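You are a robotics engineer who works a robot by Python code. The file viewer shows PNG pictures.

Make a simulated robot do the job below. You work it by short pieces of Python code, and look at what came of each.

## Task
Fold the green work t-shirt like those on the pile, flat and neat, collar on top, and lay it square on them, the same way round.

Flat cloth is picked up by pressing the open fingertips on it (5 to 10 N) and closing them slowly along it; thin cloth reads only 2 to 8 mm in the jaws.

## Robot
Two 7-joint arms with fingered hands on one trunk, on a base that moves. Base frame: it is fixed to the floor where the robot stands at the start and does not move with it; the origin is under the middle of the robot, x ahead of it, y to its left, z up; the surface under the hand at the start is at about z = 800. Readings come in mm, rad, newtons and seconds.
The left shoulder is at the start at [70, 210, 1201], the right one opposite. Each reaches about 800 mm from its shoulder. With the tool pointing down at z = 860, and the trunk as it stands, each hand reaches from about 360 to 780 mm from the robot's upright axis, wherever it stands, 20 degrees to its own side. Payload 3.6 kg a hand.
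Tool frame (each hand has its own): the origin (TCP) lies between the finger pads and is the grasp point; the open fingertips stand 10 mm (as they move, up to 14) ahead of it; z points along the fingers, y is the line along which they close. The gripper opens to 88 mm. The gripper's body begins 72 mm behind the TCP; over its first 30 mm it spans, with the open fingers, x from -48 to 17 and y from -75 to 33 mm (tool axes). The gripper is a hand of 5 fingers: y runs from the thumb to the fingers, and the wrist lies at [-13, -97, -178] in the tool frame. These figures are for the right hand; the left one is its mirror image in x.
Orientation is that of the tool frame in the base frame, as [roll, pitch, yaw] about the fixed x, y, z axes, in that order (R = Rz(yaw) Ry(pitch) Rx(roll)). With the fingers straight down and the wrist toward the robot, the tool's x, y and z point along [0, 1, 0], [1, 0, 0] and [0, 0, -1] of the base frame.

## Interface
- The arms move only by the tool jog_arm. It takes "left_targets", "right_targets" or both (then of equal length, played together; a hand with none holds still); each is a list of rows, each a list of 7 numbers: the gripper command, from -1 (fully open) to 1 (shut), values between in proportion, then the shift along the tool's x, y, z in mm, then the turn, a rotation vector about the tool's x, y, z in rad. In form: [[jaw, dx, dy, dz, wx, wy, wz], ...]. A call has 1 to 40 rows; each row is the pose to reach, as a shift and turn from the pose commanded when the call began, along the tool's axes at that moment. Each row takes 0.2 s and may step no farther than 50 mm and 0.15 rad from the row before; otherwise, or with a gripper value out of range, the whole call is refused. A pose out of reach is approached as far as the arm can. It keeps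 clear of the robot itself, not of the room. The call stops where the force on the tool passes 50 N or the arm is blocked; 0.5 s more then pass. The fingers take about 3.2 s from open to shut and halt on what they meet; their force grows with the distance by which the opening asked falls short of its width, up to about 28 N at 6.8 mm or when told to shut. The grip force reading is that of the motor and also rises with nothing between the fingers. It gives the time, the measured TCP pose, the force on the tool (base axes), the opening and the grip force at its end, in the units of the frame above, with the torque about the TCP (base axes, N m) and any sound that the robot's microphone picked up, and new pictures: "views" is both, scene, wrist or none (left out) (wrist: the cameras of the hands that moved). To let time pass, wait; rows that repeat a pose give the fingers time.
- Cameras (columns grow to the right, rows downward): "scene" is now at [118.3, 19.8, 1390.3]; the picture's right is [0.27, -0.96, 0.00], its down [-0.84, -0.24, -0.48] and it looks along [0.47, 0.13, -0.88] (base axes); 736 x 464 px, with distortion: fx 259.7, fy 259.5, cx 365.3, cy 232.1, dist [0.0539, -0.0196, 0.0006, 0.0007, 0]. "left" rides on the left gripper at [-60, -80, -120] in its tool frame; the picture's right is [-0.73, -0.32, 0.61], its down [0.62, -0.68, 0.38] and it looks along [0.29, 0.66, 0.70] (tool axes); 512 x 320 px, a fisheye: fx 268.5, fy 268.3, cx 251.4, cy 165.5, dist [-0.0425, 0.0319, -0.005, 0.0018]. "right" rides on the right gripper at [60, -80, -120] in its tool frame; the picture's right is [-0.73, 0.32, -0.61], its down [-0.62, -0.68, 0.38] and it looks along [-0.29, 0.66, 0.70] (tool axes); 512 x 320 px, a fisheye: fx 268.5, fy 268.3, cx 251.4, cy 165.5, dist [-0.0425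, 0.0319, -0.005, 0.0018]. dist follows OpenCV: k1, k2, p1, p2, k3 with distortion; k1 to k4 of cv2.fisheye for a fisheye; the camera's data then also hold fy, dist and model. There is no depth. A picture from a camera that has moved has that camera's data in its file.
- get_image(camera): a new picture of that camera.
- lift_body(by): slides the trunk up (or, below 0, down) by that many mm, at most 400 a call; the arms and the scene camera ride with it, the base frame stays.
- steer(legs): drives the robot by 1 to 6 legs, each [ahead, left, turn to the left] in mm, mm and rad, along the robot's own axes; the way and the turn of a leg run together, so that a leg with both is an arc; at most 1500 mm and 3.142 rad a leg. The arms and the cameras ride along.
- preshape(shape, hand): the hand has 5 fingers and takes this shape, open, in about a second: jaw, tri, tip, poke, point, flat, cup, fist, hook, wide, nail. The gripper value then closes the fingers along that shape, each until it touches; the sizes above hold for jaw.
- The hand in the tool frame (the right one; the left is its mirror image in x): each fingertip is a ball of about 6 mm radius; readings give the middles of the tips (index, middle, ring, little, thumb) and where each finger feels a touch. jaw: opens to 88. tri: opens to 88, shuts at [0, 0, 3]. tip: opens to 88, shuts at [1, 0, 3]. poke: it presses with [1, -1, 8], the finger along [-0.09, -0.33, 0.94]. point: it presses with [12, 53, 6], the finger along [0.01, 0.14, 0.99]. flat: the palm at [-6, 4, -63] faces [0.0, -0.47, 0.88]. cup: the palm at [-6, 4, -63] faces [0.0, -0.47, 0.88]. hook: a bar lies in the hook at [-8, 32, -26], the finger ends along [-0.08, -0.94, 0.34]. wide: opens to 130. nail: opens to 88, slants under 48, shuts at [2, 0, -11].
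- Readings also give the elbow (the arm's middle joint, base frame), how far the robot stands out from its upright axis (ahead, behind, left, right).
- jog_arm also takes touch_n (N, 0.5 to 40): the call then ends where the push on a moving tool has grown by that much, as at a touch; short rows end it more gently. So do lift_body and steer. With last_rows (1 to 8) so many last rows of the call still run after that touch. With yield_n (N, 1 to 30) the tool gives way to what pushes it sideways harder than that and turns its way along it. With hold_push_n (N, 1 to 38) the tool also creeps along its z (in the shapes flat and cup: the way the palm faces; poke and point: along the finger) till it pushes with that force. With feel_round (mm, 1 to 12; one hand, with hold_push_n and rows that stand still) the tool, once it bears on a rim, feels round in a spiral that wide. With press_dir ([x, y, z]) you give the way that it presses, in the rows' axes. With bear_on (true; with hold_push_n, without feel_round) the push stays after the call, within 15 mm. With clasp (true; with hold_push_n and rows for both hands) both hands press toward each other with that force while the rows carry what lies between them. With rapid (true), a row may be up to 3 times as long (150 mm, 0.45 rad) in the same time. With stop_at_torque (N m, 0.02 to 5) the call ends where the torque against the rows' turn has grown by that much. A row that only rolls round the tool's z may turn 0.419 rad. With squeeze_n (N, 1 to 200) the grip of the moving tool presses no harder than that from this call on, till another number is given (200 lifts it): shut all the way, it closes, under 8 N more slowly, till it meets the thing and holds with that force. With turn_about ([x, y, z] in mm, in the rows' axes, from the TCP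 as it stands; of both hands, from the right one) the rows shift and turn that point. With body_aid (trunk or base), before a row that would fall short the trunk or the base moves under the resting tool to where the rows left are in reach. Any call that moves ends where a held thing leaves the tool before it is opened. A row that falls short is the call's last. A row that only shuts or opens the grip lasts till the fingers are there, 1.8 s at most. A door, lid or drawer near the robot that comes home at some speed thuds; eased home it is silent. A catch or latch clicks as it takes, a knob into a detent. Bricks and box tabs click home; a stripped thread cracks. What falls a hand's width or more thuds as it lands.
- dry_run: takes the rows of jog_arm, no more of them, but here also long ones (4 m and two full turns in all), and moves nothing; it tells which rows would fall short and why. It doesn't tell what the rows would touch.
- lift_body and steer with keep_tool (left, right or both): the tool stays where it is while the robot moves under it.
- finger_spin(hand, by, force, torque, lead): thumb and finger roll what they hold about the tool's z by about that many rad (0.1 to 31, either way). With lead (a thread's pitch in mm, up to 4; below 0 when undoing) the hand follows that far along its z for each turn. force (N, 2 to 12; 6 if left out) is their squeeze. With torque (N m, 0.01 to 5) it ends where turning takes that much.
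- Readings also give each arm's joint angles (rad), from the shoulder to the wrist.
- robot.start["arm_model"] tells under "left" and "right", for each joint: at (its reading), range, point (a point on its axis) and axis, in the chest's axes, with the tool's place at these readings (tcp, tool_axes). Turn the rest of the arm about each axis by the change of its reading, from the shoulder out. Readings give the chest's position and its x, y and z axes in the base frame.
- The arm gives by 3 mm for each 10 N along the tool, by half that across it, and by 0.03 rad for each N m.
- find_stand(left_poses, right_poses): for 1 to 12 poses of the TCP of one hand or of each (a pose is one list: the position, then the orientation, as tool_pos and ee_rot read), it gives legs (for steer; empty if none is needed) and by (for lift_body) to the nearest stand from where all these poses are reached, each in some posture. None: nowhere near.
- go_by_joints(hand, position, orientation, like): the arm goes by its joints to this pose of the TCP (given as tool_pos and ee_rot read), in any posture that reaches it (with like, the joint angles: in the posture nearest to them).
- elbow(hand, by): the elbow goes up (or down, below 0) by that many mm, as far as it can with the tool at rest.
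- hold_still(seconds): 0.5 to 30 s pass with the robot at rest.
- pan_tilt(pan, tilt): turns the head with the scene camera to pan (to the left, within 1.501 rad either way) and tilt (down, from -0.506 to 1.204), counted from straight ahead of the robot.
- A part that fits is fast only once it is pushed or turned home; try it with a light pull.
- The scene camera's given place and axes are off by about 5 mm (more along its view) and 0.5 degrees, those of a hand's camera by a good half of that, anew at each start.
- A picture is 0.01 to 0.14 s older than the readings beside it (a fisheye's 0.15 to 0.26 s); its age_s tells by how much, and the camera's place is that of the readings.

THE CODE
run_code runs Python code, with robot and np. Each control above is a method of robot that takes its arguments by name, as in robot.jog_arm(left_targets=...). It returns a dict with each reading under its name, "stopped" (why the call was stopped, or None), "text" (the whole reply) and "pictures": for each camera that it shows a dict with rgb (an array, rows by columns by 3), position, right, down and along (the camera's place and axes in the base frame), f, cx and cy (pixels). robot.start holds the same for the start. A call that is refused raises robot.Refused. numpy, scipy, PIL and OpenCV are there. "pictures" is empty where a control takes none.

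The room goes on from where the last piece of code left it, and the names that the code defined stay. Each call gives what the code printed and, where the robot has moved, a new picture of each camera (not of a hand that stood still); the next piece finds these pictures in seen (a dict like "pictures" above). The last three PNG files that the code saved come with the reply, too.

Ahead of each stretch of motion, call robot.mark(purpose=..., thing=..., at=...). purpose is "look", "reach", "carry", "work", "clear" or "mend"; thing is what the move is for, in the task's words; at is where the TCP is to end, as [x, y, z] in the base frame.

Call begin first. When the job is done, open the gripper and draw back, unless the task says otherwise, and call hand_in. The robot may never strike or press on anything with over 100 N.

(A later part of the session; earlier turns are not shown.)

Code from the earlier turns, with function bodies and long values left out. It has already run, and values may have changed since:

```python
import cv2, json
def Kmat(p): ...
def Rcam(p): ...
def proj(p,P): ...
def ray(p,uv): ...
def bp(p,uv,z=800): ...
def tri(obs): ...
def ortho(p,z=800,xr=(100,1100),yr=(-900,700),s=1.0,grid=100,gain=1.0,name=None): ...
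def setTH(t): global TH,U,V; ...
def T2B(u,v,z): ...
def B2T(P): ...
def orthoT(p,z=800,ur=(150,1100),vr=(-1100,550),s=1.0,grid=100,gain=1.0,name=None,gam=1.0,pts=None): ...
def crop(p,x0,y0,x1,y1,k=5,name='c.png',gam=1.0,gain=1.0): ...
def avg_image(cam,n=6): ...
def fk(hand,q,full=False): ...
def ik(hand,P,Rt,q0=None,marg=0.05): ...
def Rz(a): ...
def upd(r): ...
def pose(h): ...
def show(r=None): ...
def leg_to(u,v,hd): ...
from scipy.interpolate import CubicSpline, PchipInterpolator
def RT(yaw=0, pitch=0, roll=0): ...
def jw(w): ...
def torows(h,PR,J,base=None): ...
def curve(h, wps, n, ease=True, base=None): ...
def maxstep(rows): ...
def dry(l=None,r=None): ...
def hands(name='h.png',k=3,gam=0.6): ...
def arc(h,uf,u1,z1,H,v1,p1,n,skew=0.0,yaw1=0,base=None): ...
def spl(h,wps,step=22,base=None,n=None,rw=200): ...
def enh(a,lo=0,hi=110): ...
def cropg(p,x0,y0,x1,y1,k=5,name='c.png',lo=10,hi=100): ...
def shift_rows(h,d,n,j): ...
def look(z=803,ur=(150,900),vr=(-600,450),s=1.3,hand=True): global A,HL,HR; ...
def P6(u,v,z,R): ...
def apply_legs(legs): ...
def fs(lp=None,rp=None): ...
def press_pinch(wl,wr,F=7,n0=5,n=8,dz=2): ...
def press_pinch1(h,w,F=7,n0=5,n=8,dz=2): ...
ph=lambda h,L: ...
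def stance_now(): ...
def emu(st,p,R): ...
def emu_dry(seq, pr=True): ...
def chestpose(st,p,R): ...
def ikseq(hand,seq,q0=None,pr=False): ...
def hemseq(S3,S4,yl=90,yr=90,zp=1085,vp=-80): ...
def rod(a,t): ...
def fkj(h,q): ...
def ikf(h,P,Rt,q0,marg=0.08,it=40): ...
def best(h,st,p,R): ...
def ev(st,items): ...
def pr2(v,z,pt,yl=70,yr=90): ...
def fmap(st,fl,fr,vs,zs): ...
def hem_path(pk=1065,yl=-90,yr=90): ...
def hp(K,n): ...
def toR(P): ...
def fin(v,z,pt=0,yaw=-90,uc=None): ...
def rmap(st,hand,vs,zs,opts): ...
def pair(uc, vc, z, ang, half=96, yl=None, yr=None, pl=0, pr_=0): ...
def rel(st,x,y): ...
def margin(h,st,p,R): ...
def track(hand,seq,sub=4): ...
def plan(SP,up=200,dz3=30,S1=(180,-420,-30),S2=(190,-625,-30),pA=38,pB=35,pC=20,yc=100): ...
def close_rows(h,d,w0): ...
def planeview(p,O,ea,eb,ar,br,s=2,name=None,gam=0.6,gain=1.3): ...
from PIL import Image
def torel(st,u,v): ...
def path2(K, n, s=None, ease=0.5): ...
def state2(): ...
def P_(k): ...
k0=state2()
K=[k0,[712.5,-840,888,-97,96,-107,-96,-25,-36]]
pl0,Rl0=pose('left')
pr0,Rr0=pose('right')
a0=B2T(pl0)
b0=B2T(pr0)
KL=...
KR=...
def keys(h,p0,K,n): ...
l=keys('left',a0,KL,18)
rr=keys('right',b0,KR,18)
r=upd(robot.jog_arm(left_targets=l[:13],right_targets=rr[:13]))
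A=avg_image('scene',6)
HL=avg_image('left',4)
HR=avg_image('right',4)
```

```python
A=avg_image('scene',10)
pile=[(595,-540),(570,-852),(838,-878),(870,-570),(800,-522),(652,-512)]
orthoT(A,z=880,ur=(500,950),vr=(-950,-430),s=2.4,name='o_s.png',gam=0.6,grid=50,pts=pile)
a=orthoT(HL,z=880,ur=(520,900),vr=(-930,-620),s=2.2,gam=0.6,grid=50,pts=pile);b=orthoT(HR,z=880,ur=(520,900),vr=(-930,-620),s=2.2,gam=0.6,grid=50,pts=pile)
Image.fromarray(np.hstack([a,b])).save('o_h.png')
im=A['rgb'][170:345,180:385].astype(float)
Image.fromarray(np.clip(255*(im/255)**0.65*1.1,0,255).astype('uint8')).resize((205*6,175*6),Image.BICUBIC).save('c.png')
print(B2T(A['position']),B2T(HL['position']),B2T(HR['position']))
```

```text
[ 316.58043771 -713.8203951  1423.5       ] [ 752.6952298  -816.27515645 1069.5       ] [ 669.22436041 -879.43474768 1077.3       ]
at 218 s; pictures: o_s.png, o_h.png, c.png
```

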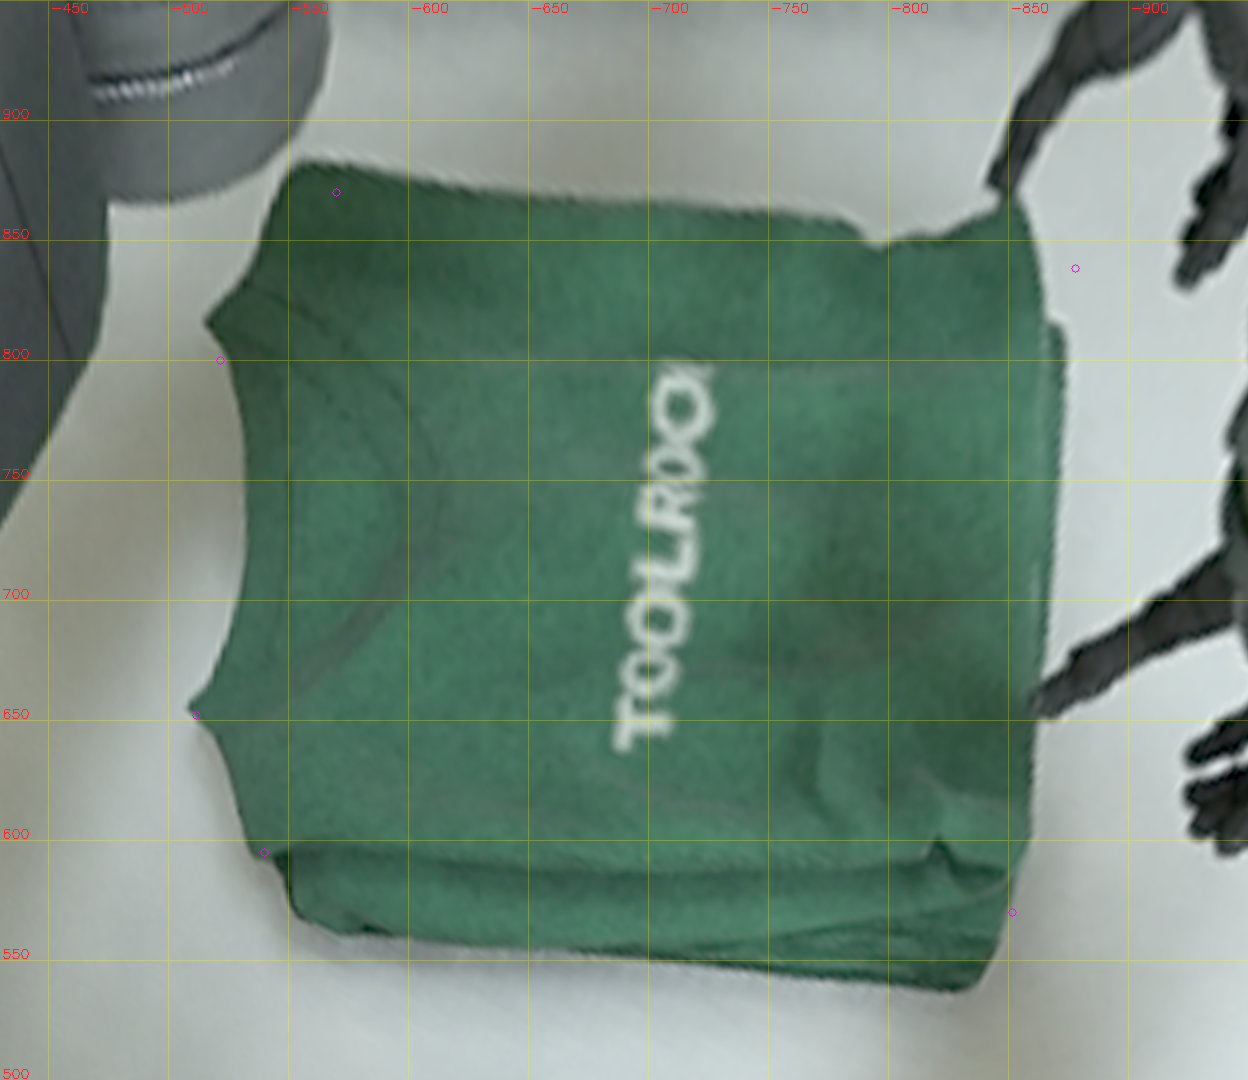

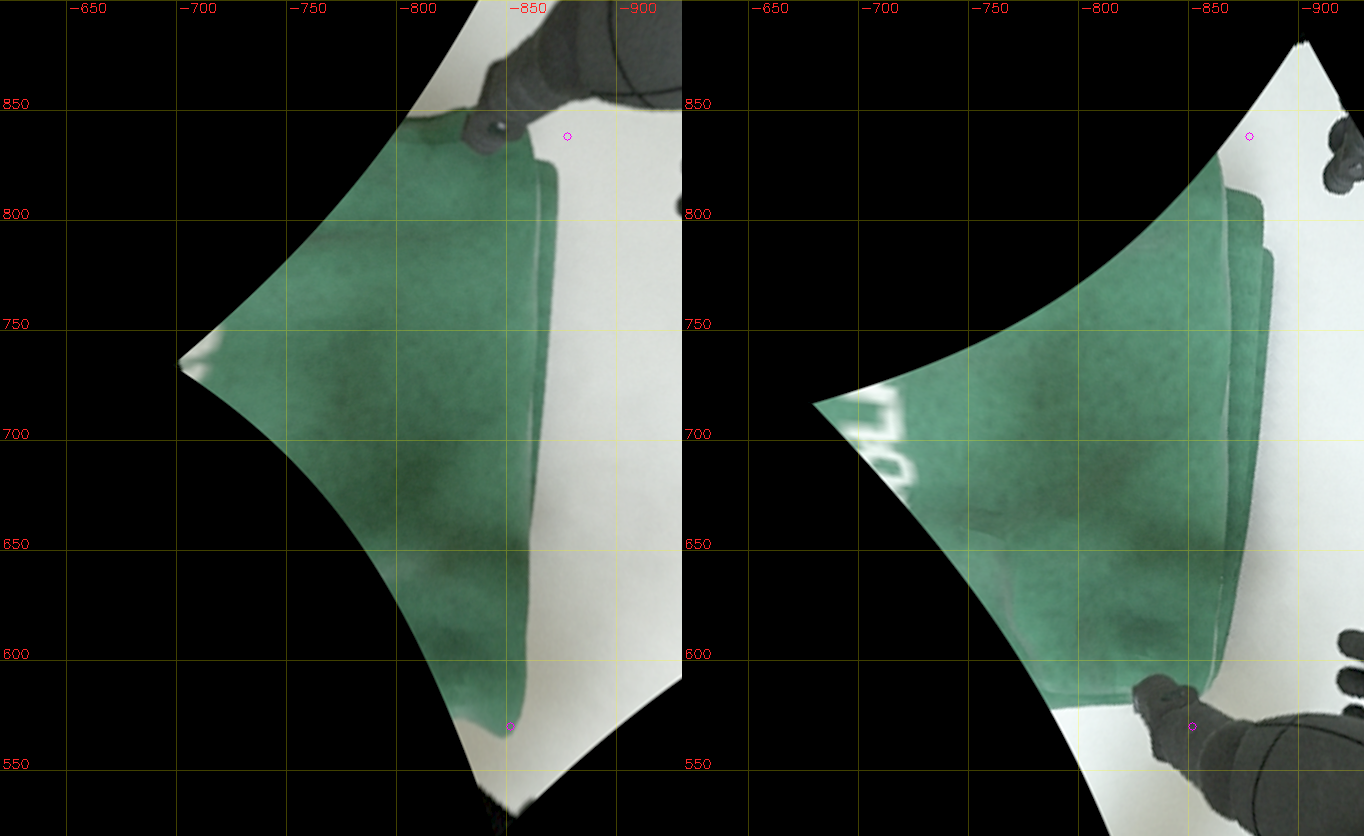

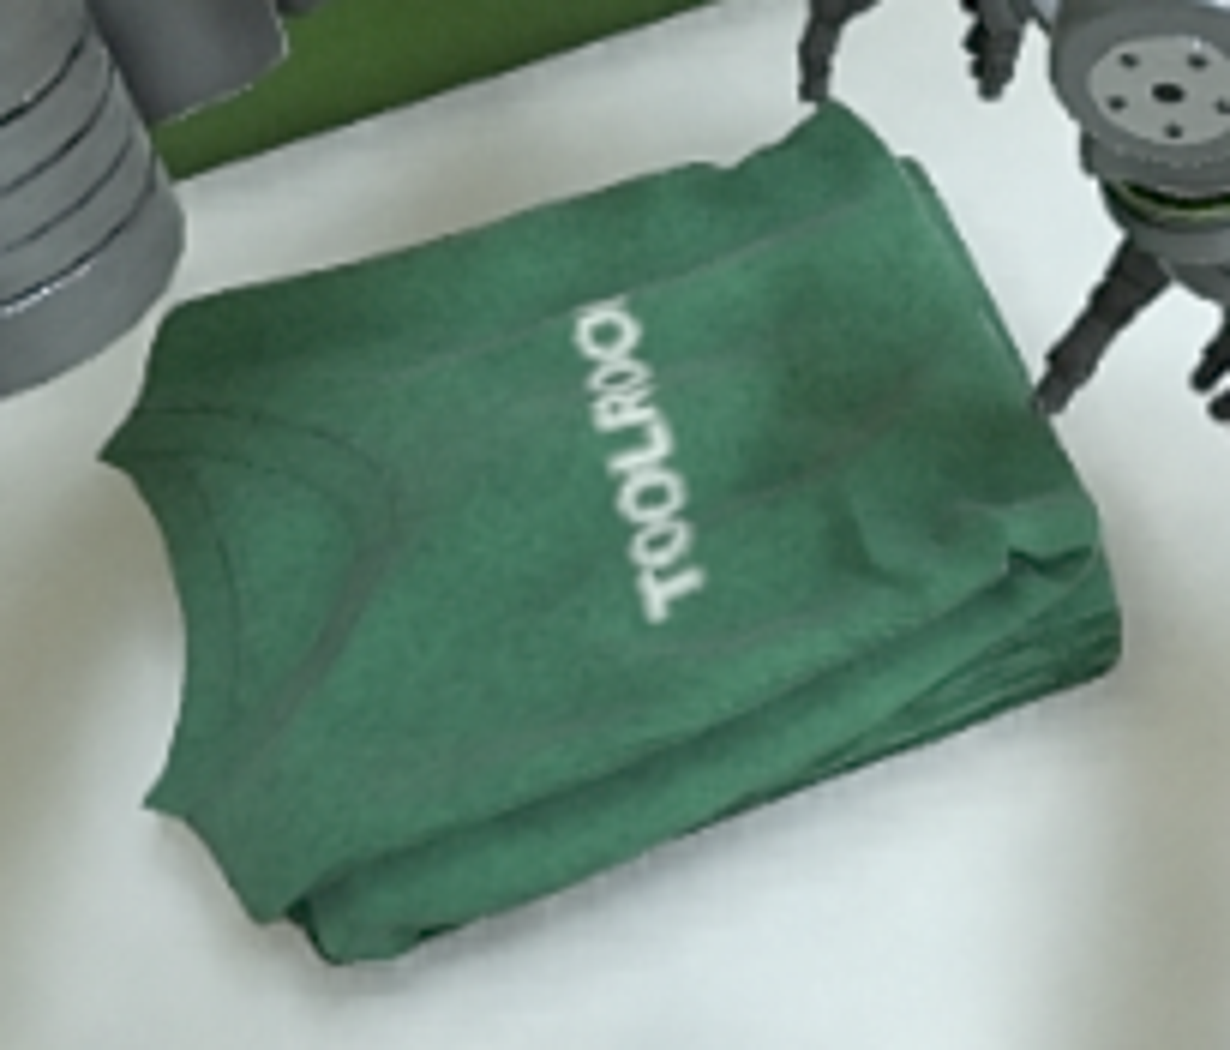

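```python
A0,HL0,HR0=A,HL,HR
pl_=spl('left',[((808,-840,985),RT(-95,-8)),((800,-650,1030),RT(-85,0))],n=14)
pr_=spl('right',[((590,-915,975),RT(-80,-22)),((520,-960,1010),RT(-45,-5))],n=14)
l=torows('left',pl_,[-0.5]*14);rr=torows('right',pr_,[-0.5]*14)
print(maxstep(l),maxstep(rr))
if dry(l,rr):
    robot.mark(purpose='clear',thing='folded green t-shirt on the pile',at=[float(x) for x in T2B(800,-650,1030)])
    r=upd(robot.jog_arm(left_targets=l,right_targets=rr));show(r)
    A=avg_image('scene',8);HL=avg_image('left',8)
    cropg(HL,0,0,512,320,3,'hl.png',0,110)
    orthoT(HL,z=885,ur=(500,950),vr=(-950,-430),s=2.4,name='o_l.png',gam=0.6,grid=50,pts=pile)
```

```text
(np.float64(21.9), np.float64(0.035)) (np.float64(13.4), np.float64(0.081))
every row is in reach
left T [ 799.6 -650.4 1030.4] rot [-3.14, 0.002, 0.429] F [0.2, -0.1, 0.1] w 66.3 g 0.1 q [1.491, 1.114, -1.511, 1.644, 1.887, -1.007, -0.611]
right T [ 520.7 -958.6 1010.9] rot [-3.056, 0.009, 1.128] F [-0.5, -0.1, -0.4] w 69.3 g 0.1 q [2.182, 0.576, -2.33, 2.36, 1.124, -1.213, 2.159]
robot T [ 203.  -653.2] head -25.5 chest [411.3, -549.5, 1225.4] t 221.9
at 222 s; pictures: scene, right, left, hl.png, o_l.png
```

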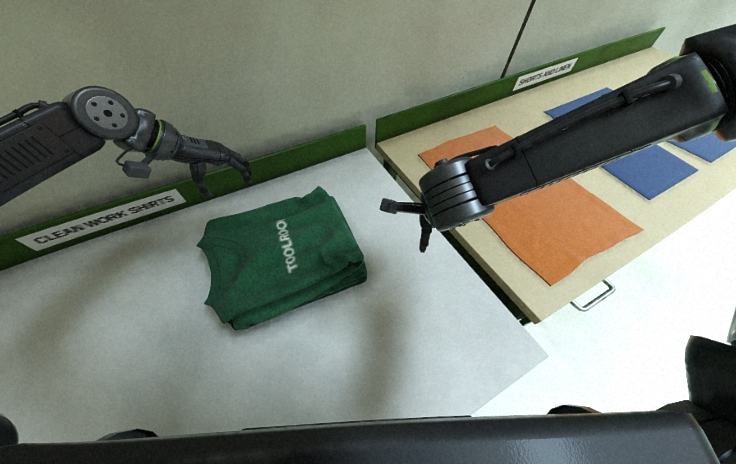

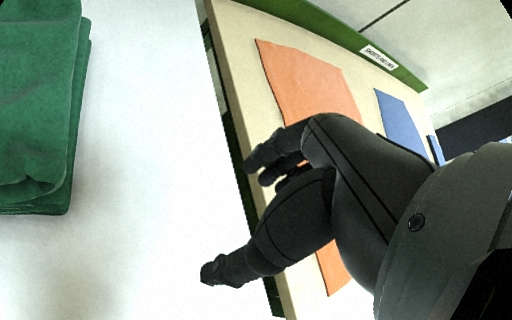

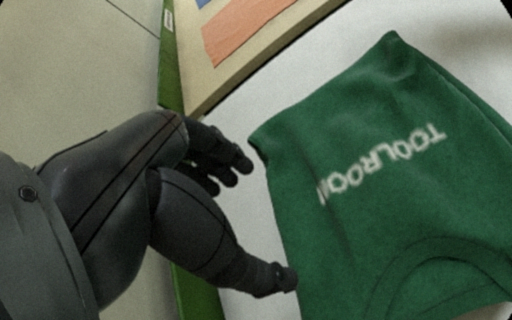

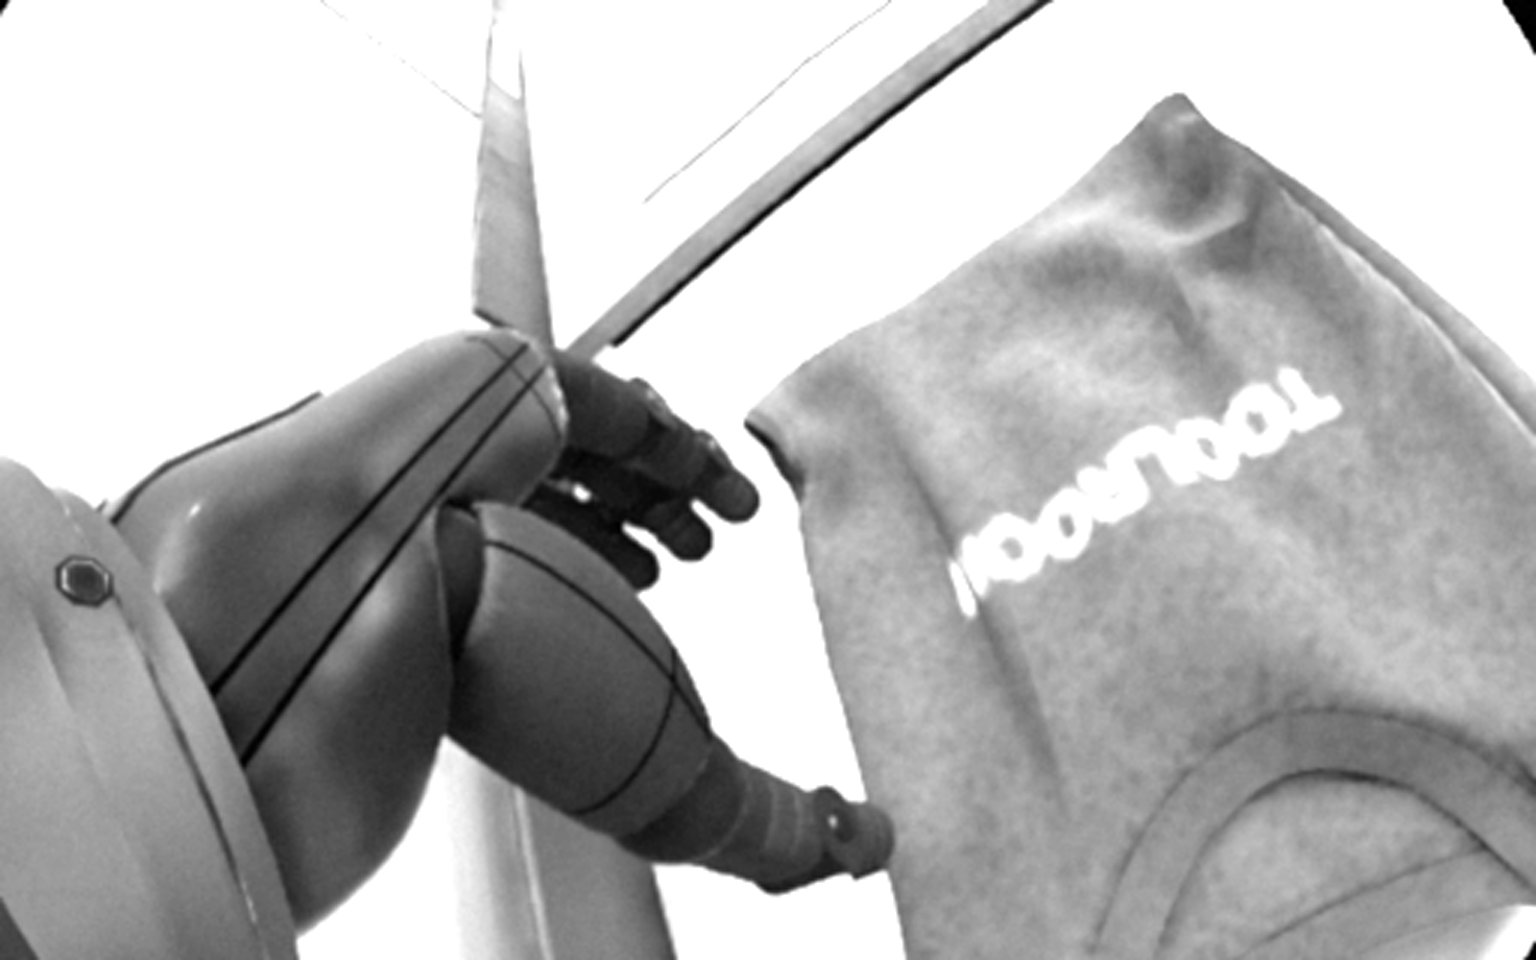

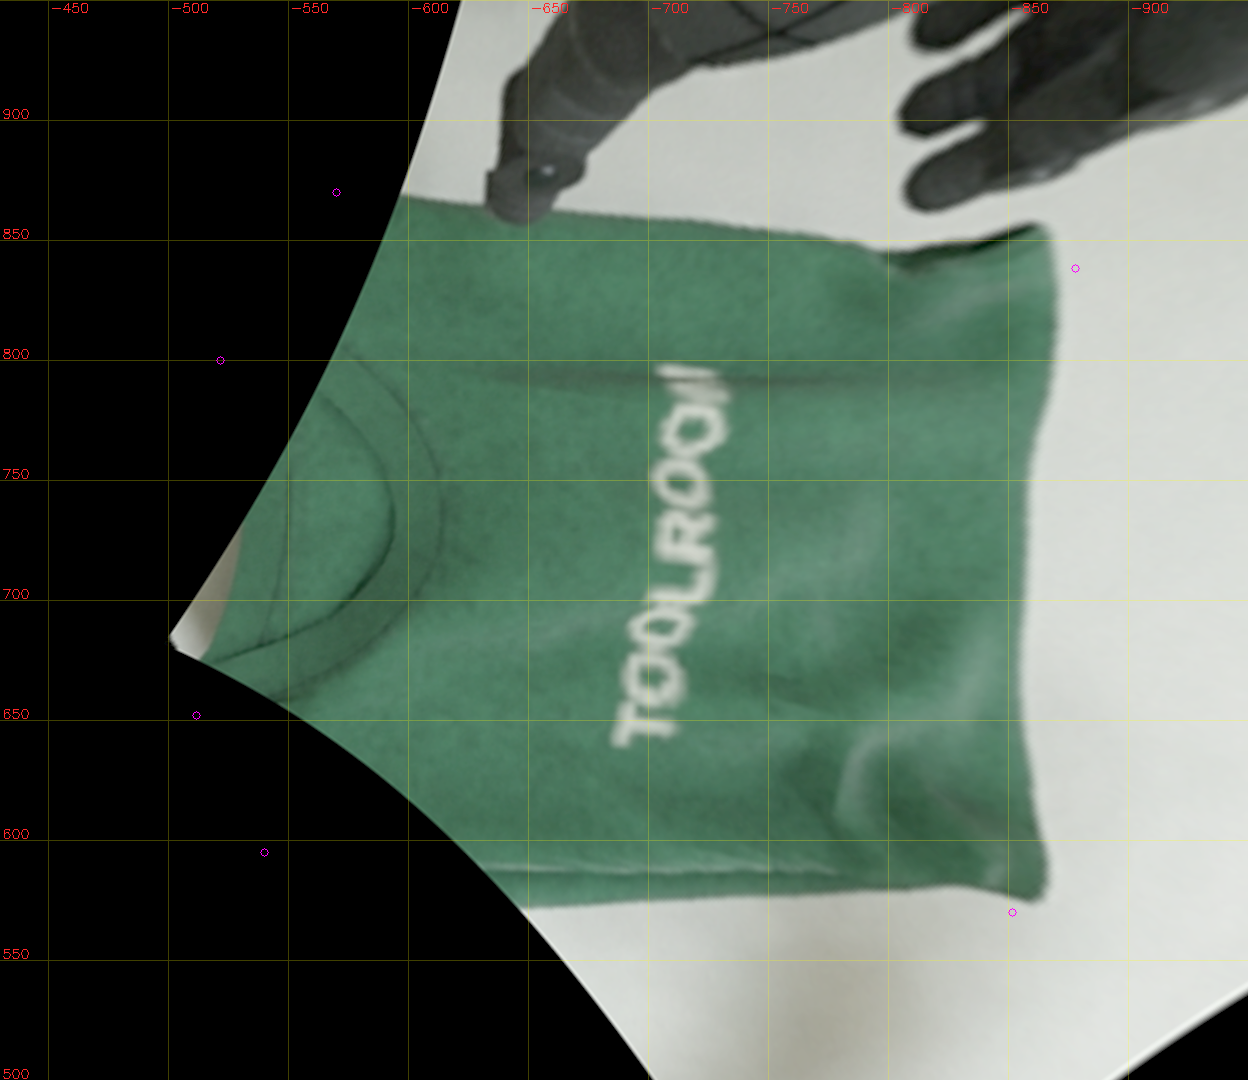

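```python
HR=avg_image('right',8)
cropg(HR,0,0,130,240,5,'hr.png',0,140)
zs=(880,895)
ims=[]
for z in (885,):
    a=orthoT(A,z=z,ur=(540,900),vr=(-900,-480),s=1.7,gam=0.6,grid=50,pts=pile)
    b=orthoT(HL,z=z,ur=(540,900),vr=(-900,-480),s=1.7,gam=0.6,grid=50,pts=pile)
    ims.append(np.hstack([a,b]))
Image.fromarray(np.vstack(ims)).save('o_h.png')
# plane sweep on patches
def patch(p,u,v,z,hu=14,hv=18):
    us=np.arange(u-hu,u+hu+1,1.0);vs=np.arange(v-hv,v+hv+1,1.0);Vv,Uu=np.meshgrid(vs,us)
    P=Uu.ravel()[:,None]*U+Vv.ravel()[:,None]*V+np.array([0,0,z]);uv=proj(p,P).astype(np.float32)
    g=cv2.remap(p['rgb'].astype(np.float32).mean(2),uv[:,0].reshape(Uu.shape),uv[:,1].reshape(Uu.shape),cv2.INTER_CUBIC)
    g=cv2.GaussianBlur(g,(0,0),1.5);g-=g.mean();return g/np.linalg.norm(g)
for (u,v) in ((650,-700),(675,-703),(700,-708),(725,-714),(750,-716),(775,-719)):
    best_=max((float((patch(A,u,v+dv,z)*patch(HL,u,v,z)).sum()),z,dv) for z in range(865,915,1) for dv in range(-8,9,2))
    print(u,v,best_)
print(B2T(A['position']),B2T(HL['position']),B2T(HR['position']))
```

```text
650 -700 (0.8690755367279053, 883, 2)
675 -703 (0.9200602769851685, 883, 2)
700 -708 (0.7567014098167419, 895, 0)
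725 -714 (0.9470375776290894, 897, 0)
750 -716 (0.8598713874816895, 888, 2)
775 -719 (0.8806736469268799, 891, 2)
[ 315.81645547 -712.38292123 1423.2       ] [ 733.28842987 -575.69787964 1150.9       ] [ 513.49396229 -867.14600886 1136.4       ]
at 222 s; pictures: hr.png, o_h.png
```

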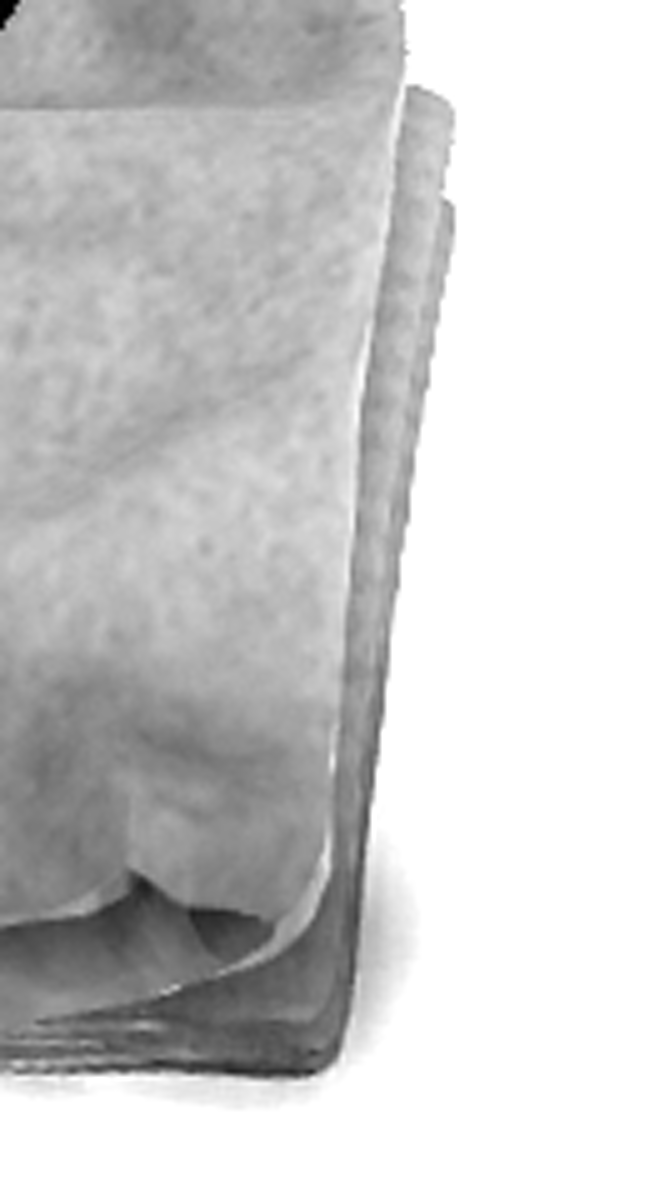

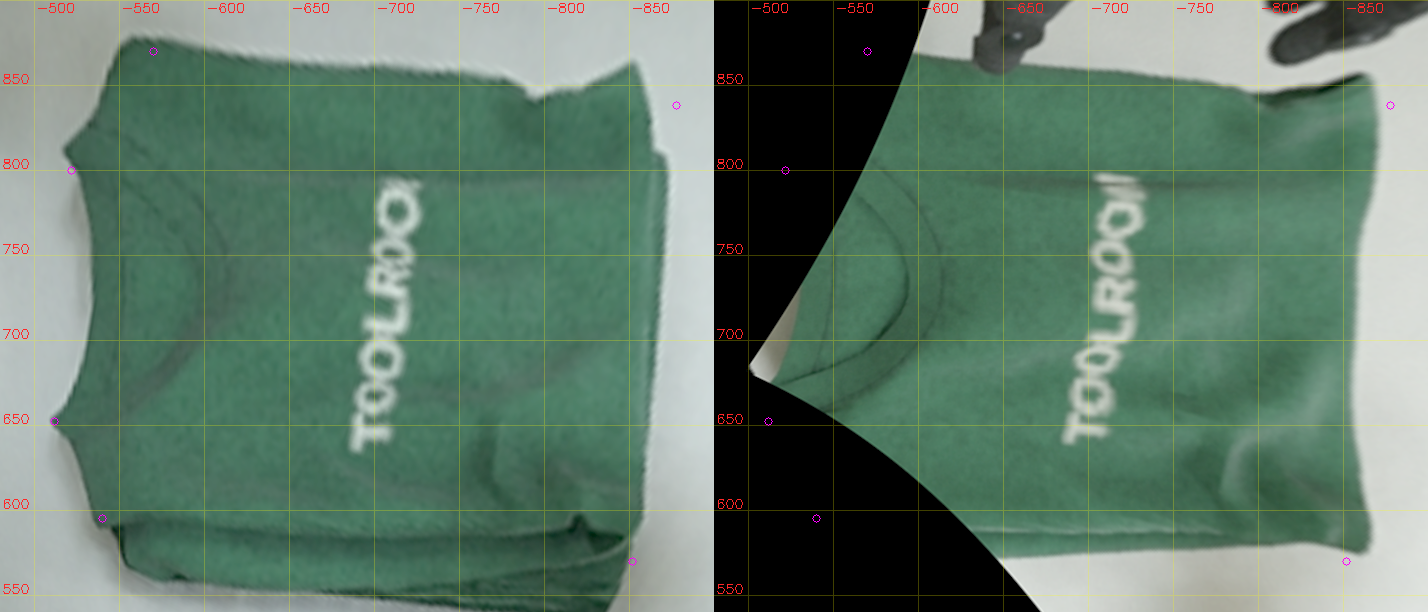

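```python
ims=[]
for z in (880,900):
    row=[orthoT(p,z=z,ur=(540,700),vr=(-890,-730),s=2.8,gam=0.6,grid=20) for p in (A,HR,HL)]
    ims.append(np.hstack(row))
Image.fromarray(np.vstack(ims)).save('o_h.png')
print('left(prev) vs scene etc')
for (u,v) in ((600,-820),(615,-830),(625,-775),(650,-830),(670,-780),(790,-800)):
    res=[]
    for p,q in ((A,HR),(A,HL),(HR,HL),(HL0,HR0)):
        res.append(max((round(float((patch(p,u,v,z,16,16)*patch(q,u,v,z,16,16)).sum()),2),z) for z in range(860,925,2)))
    print(u,v,res)
```

```text
left(prev) vs scene etc
600 -820 [(0.77, 884), (0.36, 860), (0.01, 860), (-0.09, 924)]
615 -830 [(0.85, 910), (0.7, 898), (0.63, 896), (0.16, 896)]
code103:16: RuntimeWarning: invalid value encountered in divide
  g=cv2.GaussianBlur(g,(0,0),1.5);g-=g.mean();return g/np.linalg.norm(g)
625 -775 [(0.32, 864), (0.84, 896), (0.39, 876), (0.02, 882)]
650 -830 [(0.93, 878), (0.82, 890), (0.76, 888), (0.86, 884)]
670 -780 [(0.57, 860), (0.65, 892), (0.31, 924), (-0.17, 924)]
790 -800 [(0.79, 894), (0.91, 896), (0.88, 888), (0.57, 860)]
at 222 s; pictures: o_h.png
```

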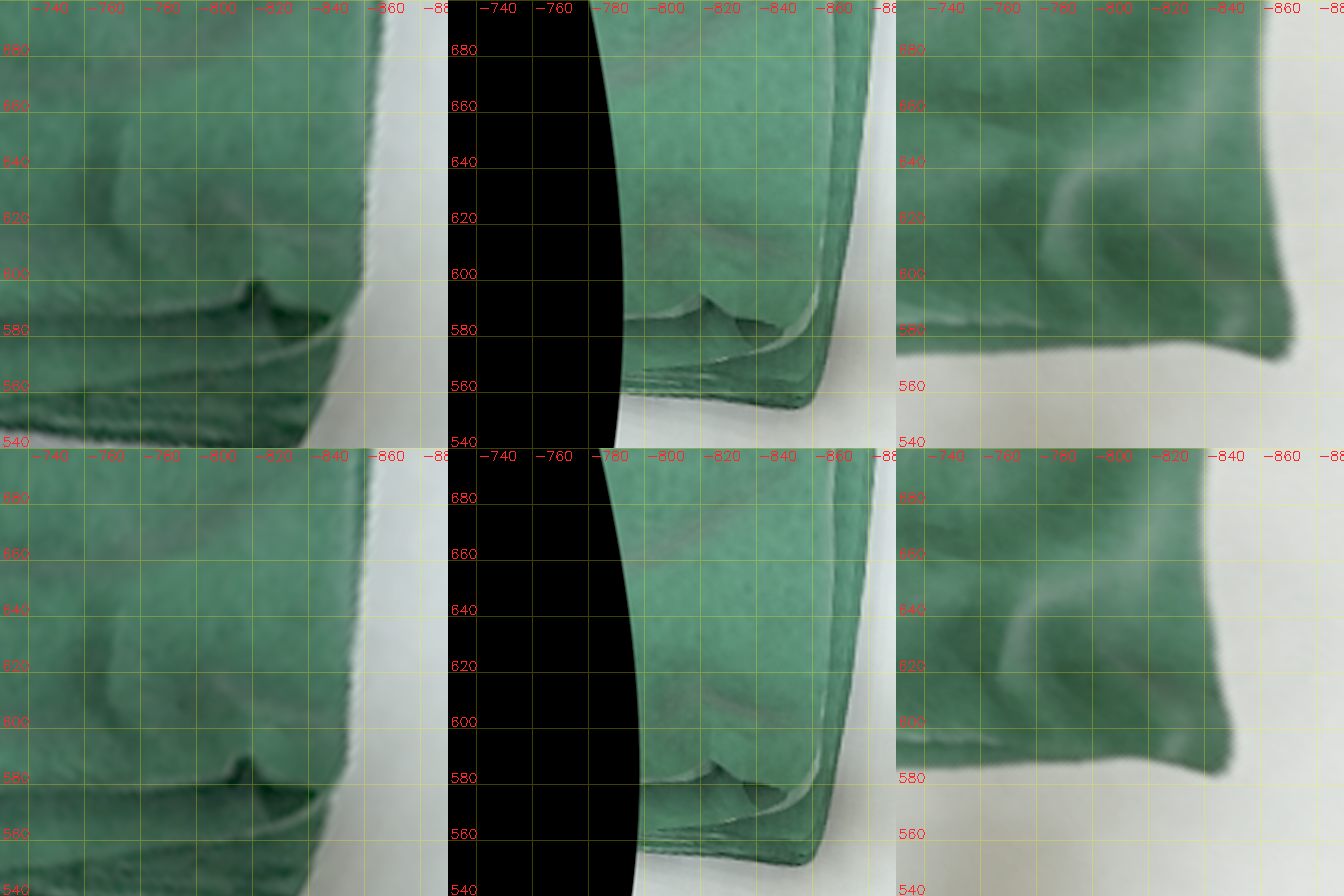

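```python
pl_=spl('left',[((730,-520,1045),RT(-60,0)),((600,-400,1040),RT(-25,0))],n=16)
pr_=spl('right',[((500,-975,1025),RT(-32,0))],n=16)
J=list(np.linspace(-0.55,-1,10))+[-1]*6
l=torows('left',pl_,J);rr=torows('right',pr_,J)
print(maxstep(l),maxstep(rr))
if dry(l,rr):
    robot.mark(purpose='clear',thing='folded green t-shirt on the pile',at=[float(x) for x in T2B(600,-400,1040)])
    r=upd(robot.jog_arm(left_targets=l,right_targets=rr));show(r)
    A=avg_image('scene',8)
    orthoT(A,z=885,ur=(500,950),vr=(-950,-430),s=2.2,name='o_s.png',gam=0.6,grid=50,pts=pile)
    HL=avg_image('left',6)
    Image.fromarray(np.clip(255*(HL['rgb']/255.)**0.7,0,255).astype('uint8')).resize((1280,800),Image.BICUBIC).save('hl.png')
```

```text
(np.float64(23.7), np.float64(0.084)) (np.float64(2.2), np.float64(0.018))
left hand would fall short: row 14, 15, 16 (row 14: joint 4 at its end (1 is at the shoulder); short by 5.0 mm and 0.017 rad; the last pose is in reach with the trunk moved by 100.0 mm; with body_aid the robot looks for a place from which the rows are in reach)
at 222 s; pictures: scene
```

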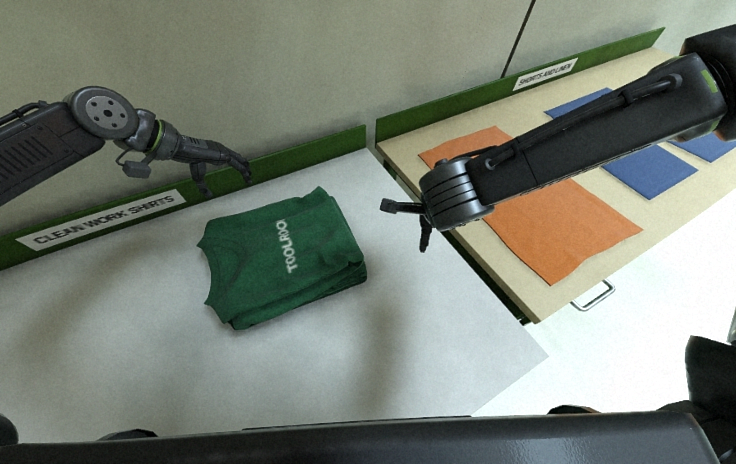

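```python
pl_=spl('left',[((750,-510,1040),RT(-68,0)),((660,-370,1030),RT(-45,0))],n=16)
l=torows('left',pl_,J)
print(maxstep(l),maxstep(rr))
if dry(l,rr):
    robot.mark(purpose='clear',thing='folded green t-shirt on the pile',at=[float(x) for x in T2B(660,-370,1030)])
    r=upd(robot.jog_arm(left_targets=l,right_targets=rr));show(r)
    A=avg_image('scene',8)
    orthoT(A,z=885,ur=(500,950),vr=(-950,-430),s=2.2,name='o_s.png',gam=0.6,grid=50,pts=pile)
    HL=avg_image('left',6)
    Image.fromarray(np.clip(255*(HL['rgb']/255.)**0.7,0,255).astype('uint8')).resize((1280,800),Image.BICUBIC).save('hl.png')
```

```text
(np.float64(23.3), np.float64(0.057)) (np.float64(2.2), np.float64(0.018))
every row is in reach
left T [ 660.  -369.7 1029.6] rot [3.138, -0.005, 1.128] F [0.4, 0.2, -0.2] w 81.8 g 0.0 q [1.511, 2.206, -1.606, 2.229, 1.791, -0.871, -0.415]
right T [ 500.1 -975.5 1024.6] rot [-3.14, 0.0, 1.346] F [0.0, 1.3, -0.3] w 82.8 g 0.0 q [2.215, 0.791, -2.361, 2.496, 0.915, -1.197, 1.953]
robot T [ 203.  -653.2] head -25.5 chest [409.3, -549.1, 1225.1] t 225.6
at 228 s; pictures: scene, right, left, o_s.png, hl.png
```

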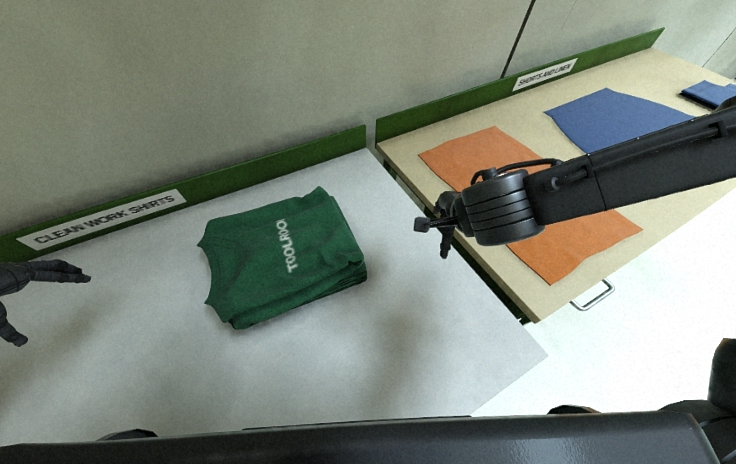

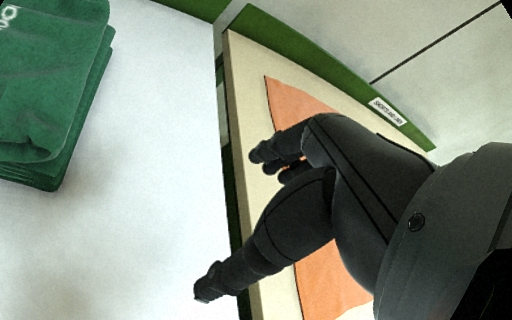

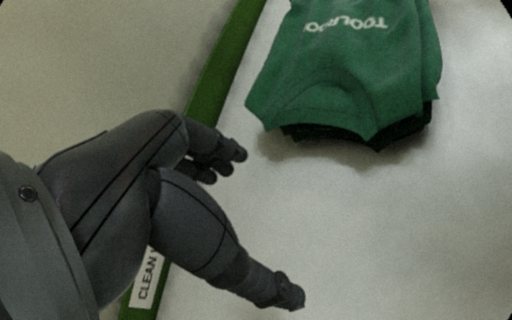

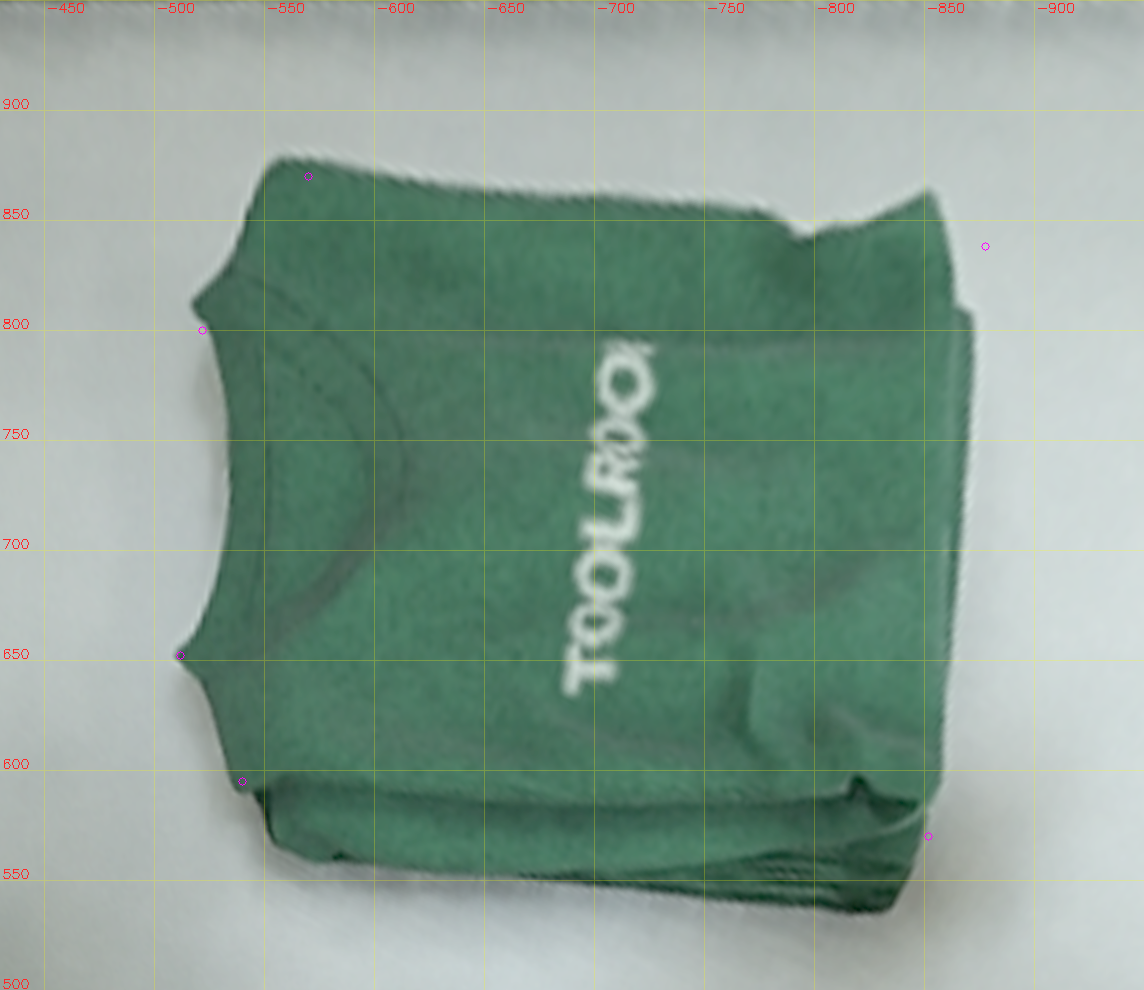

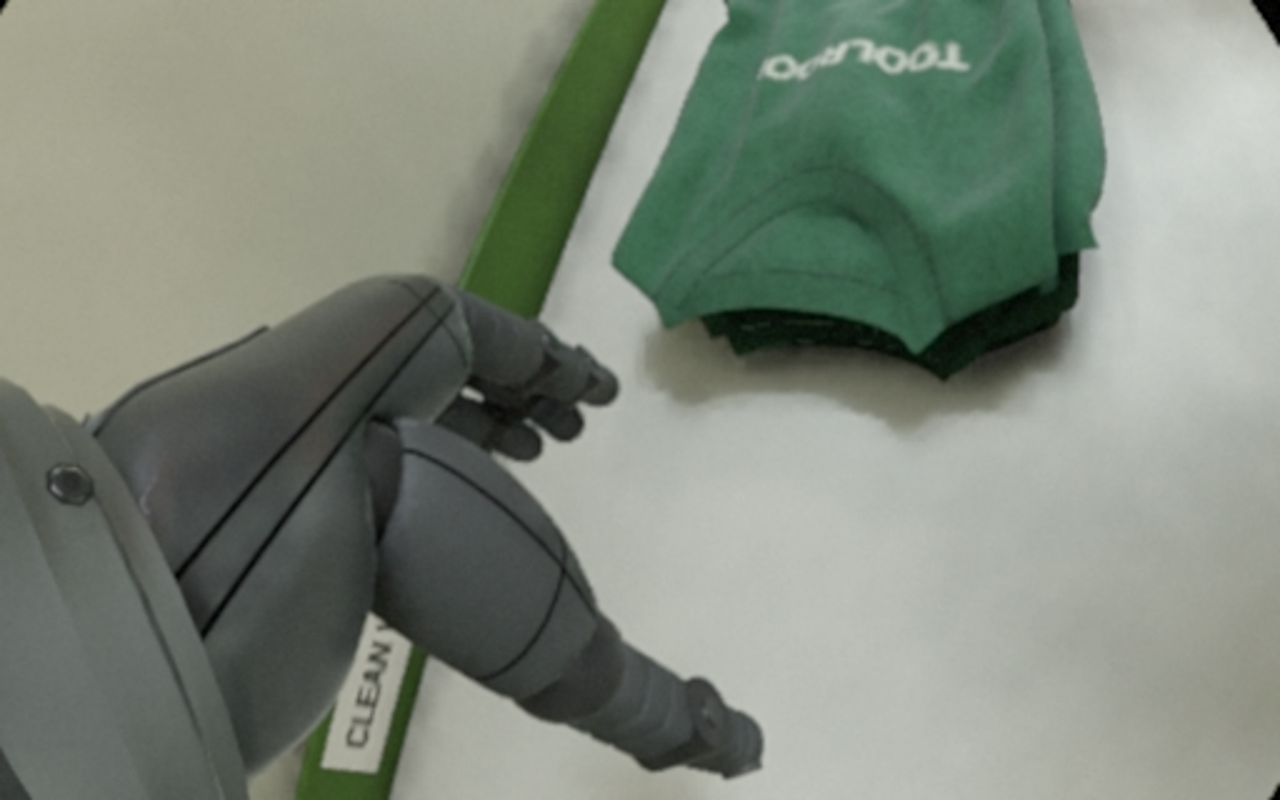

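Request:
hand_in()

```text
Handed in.
```

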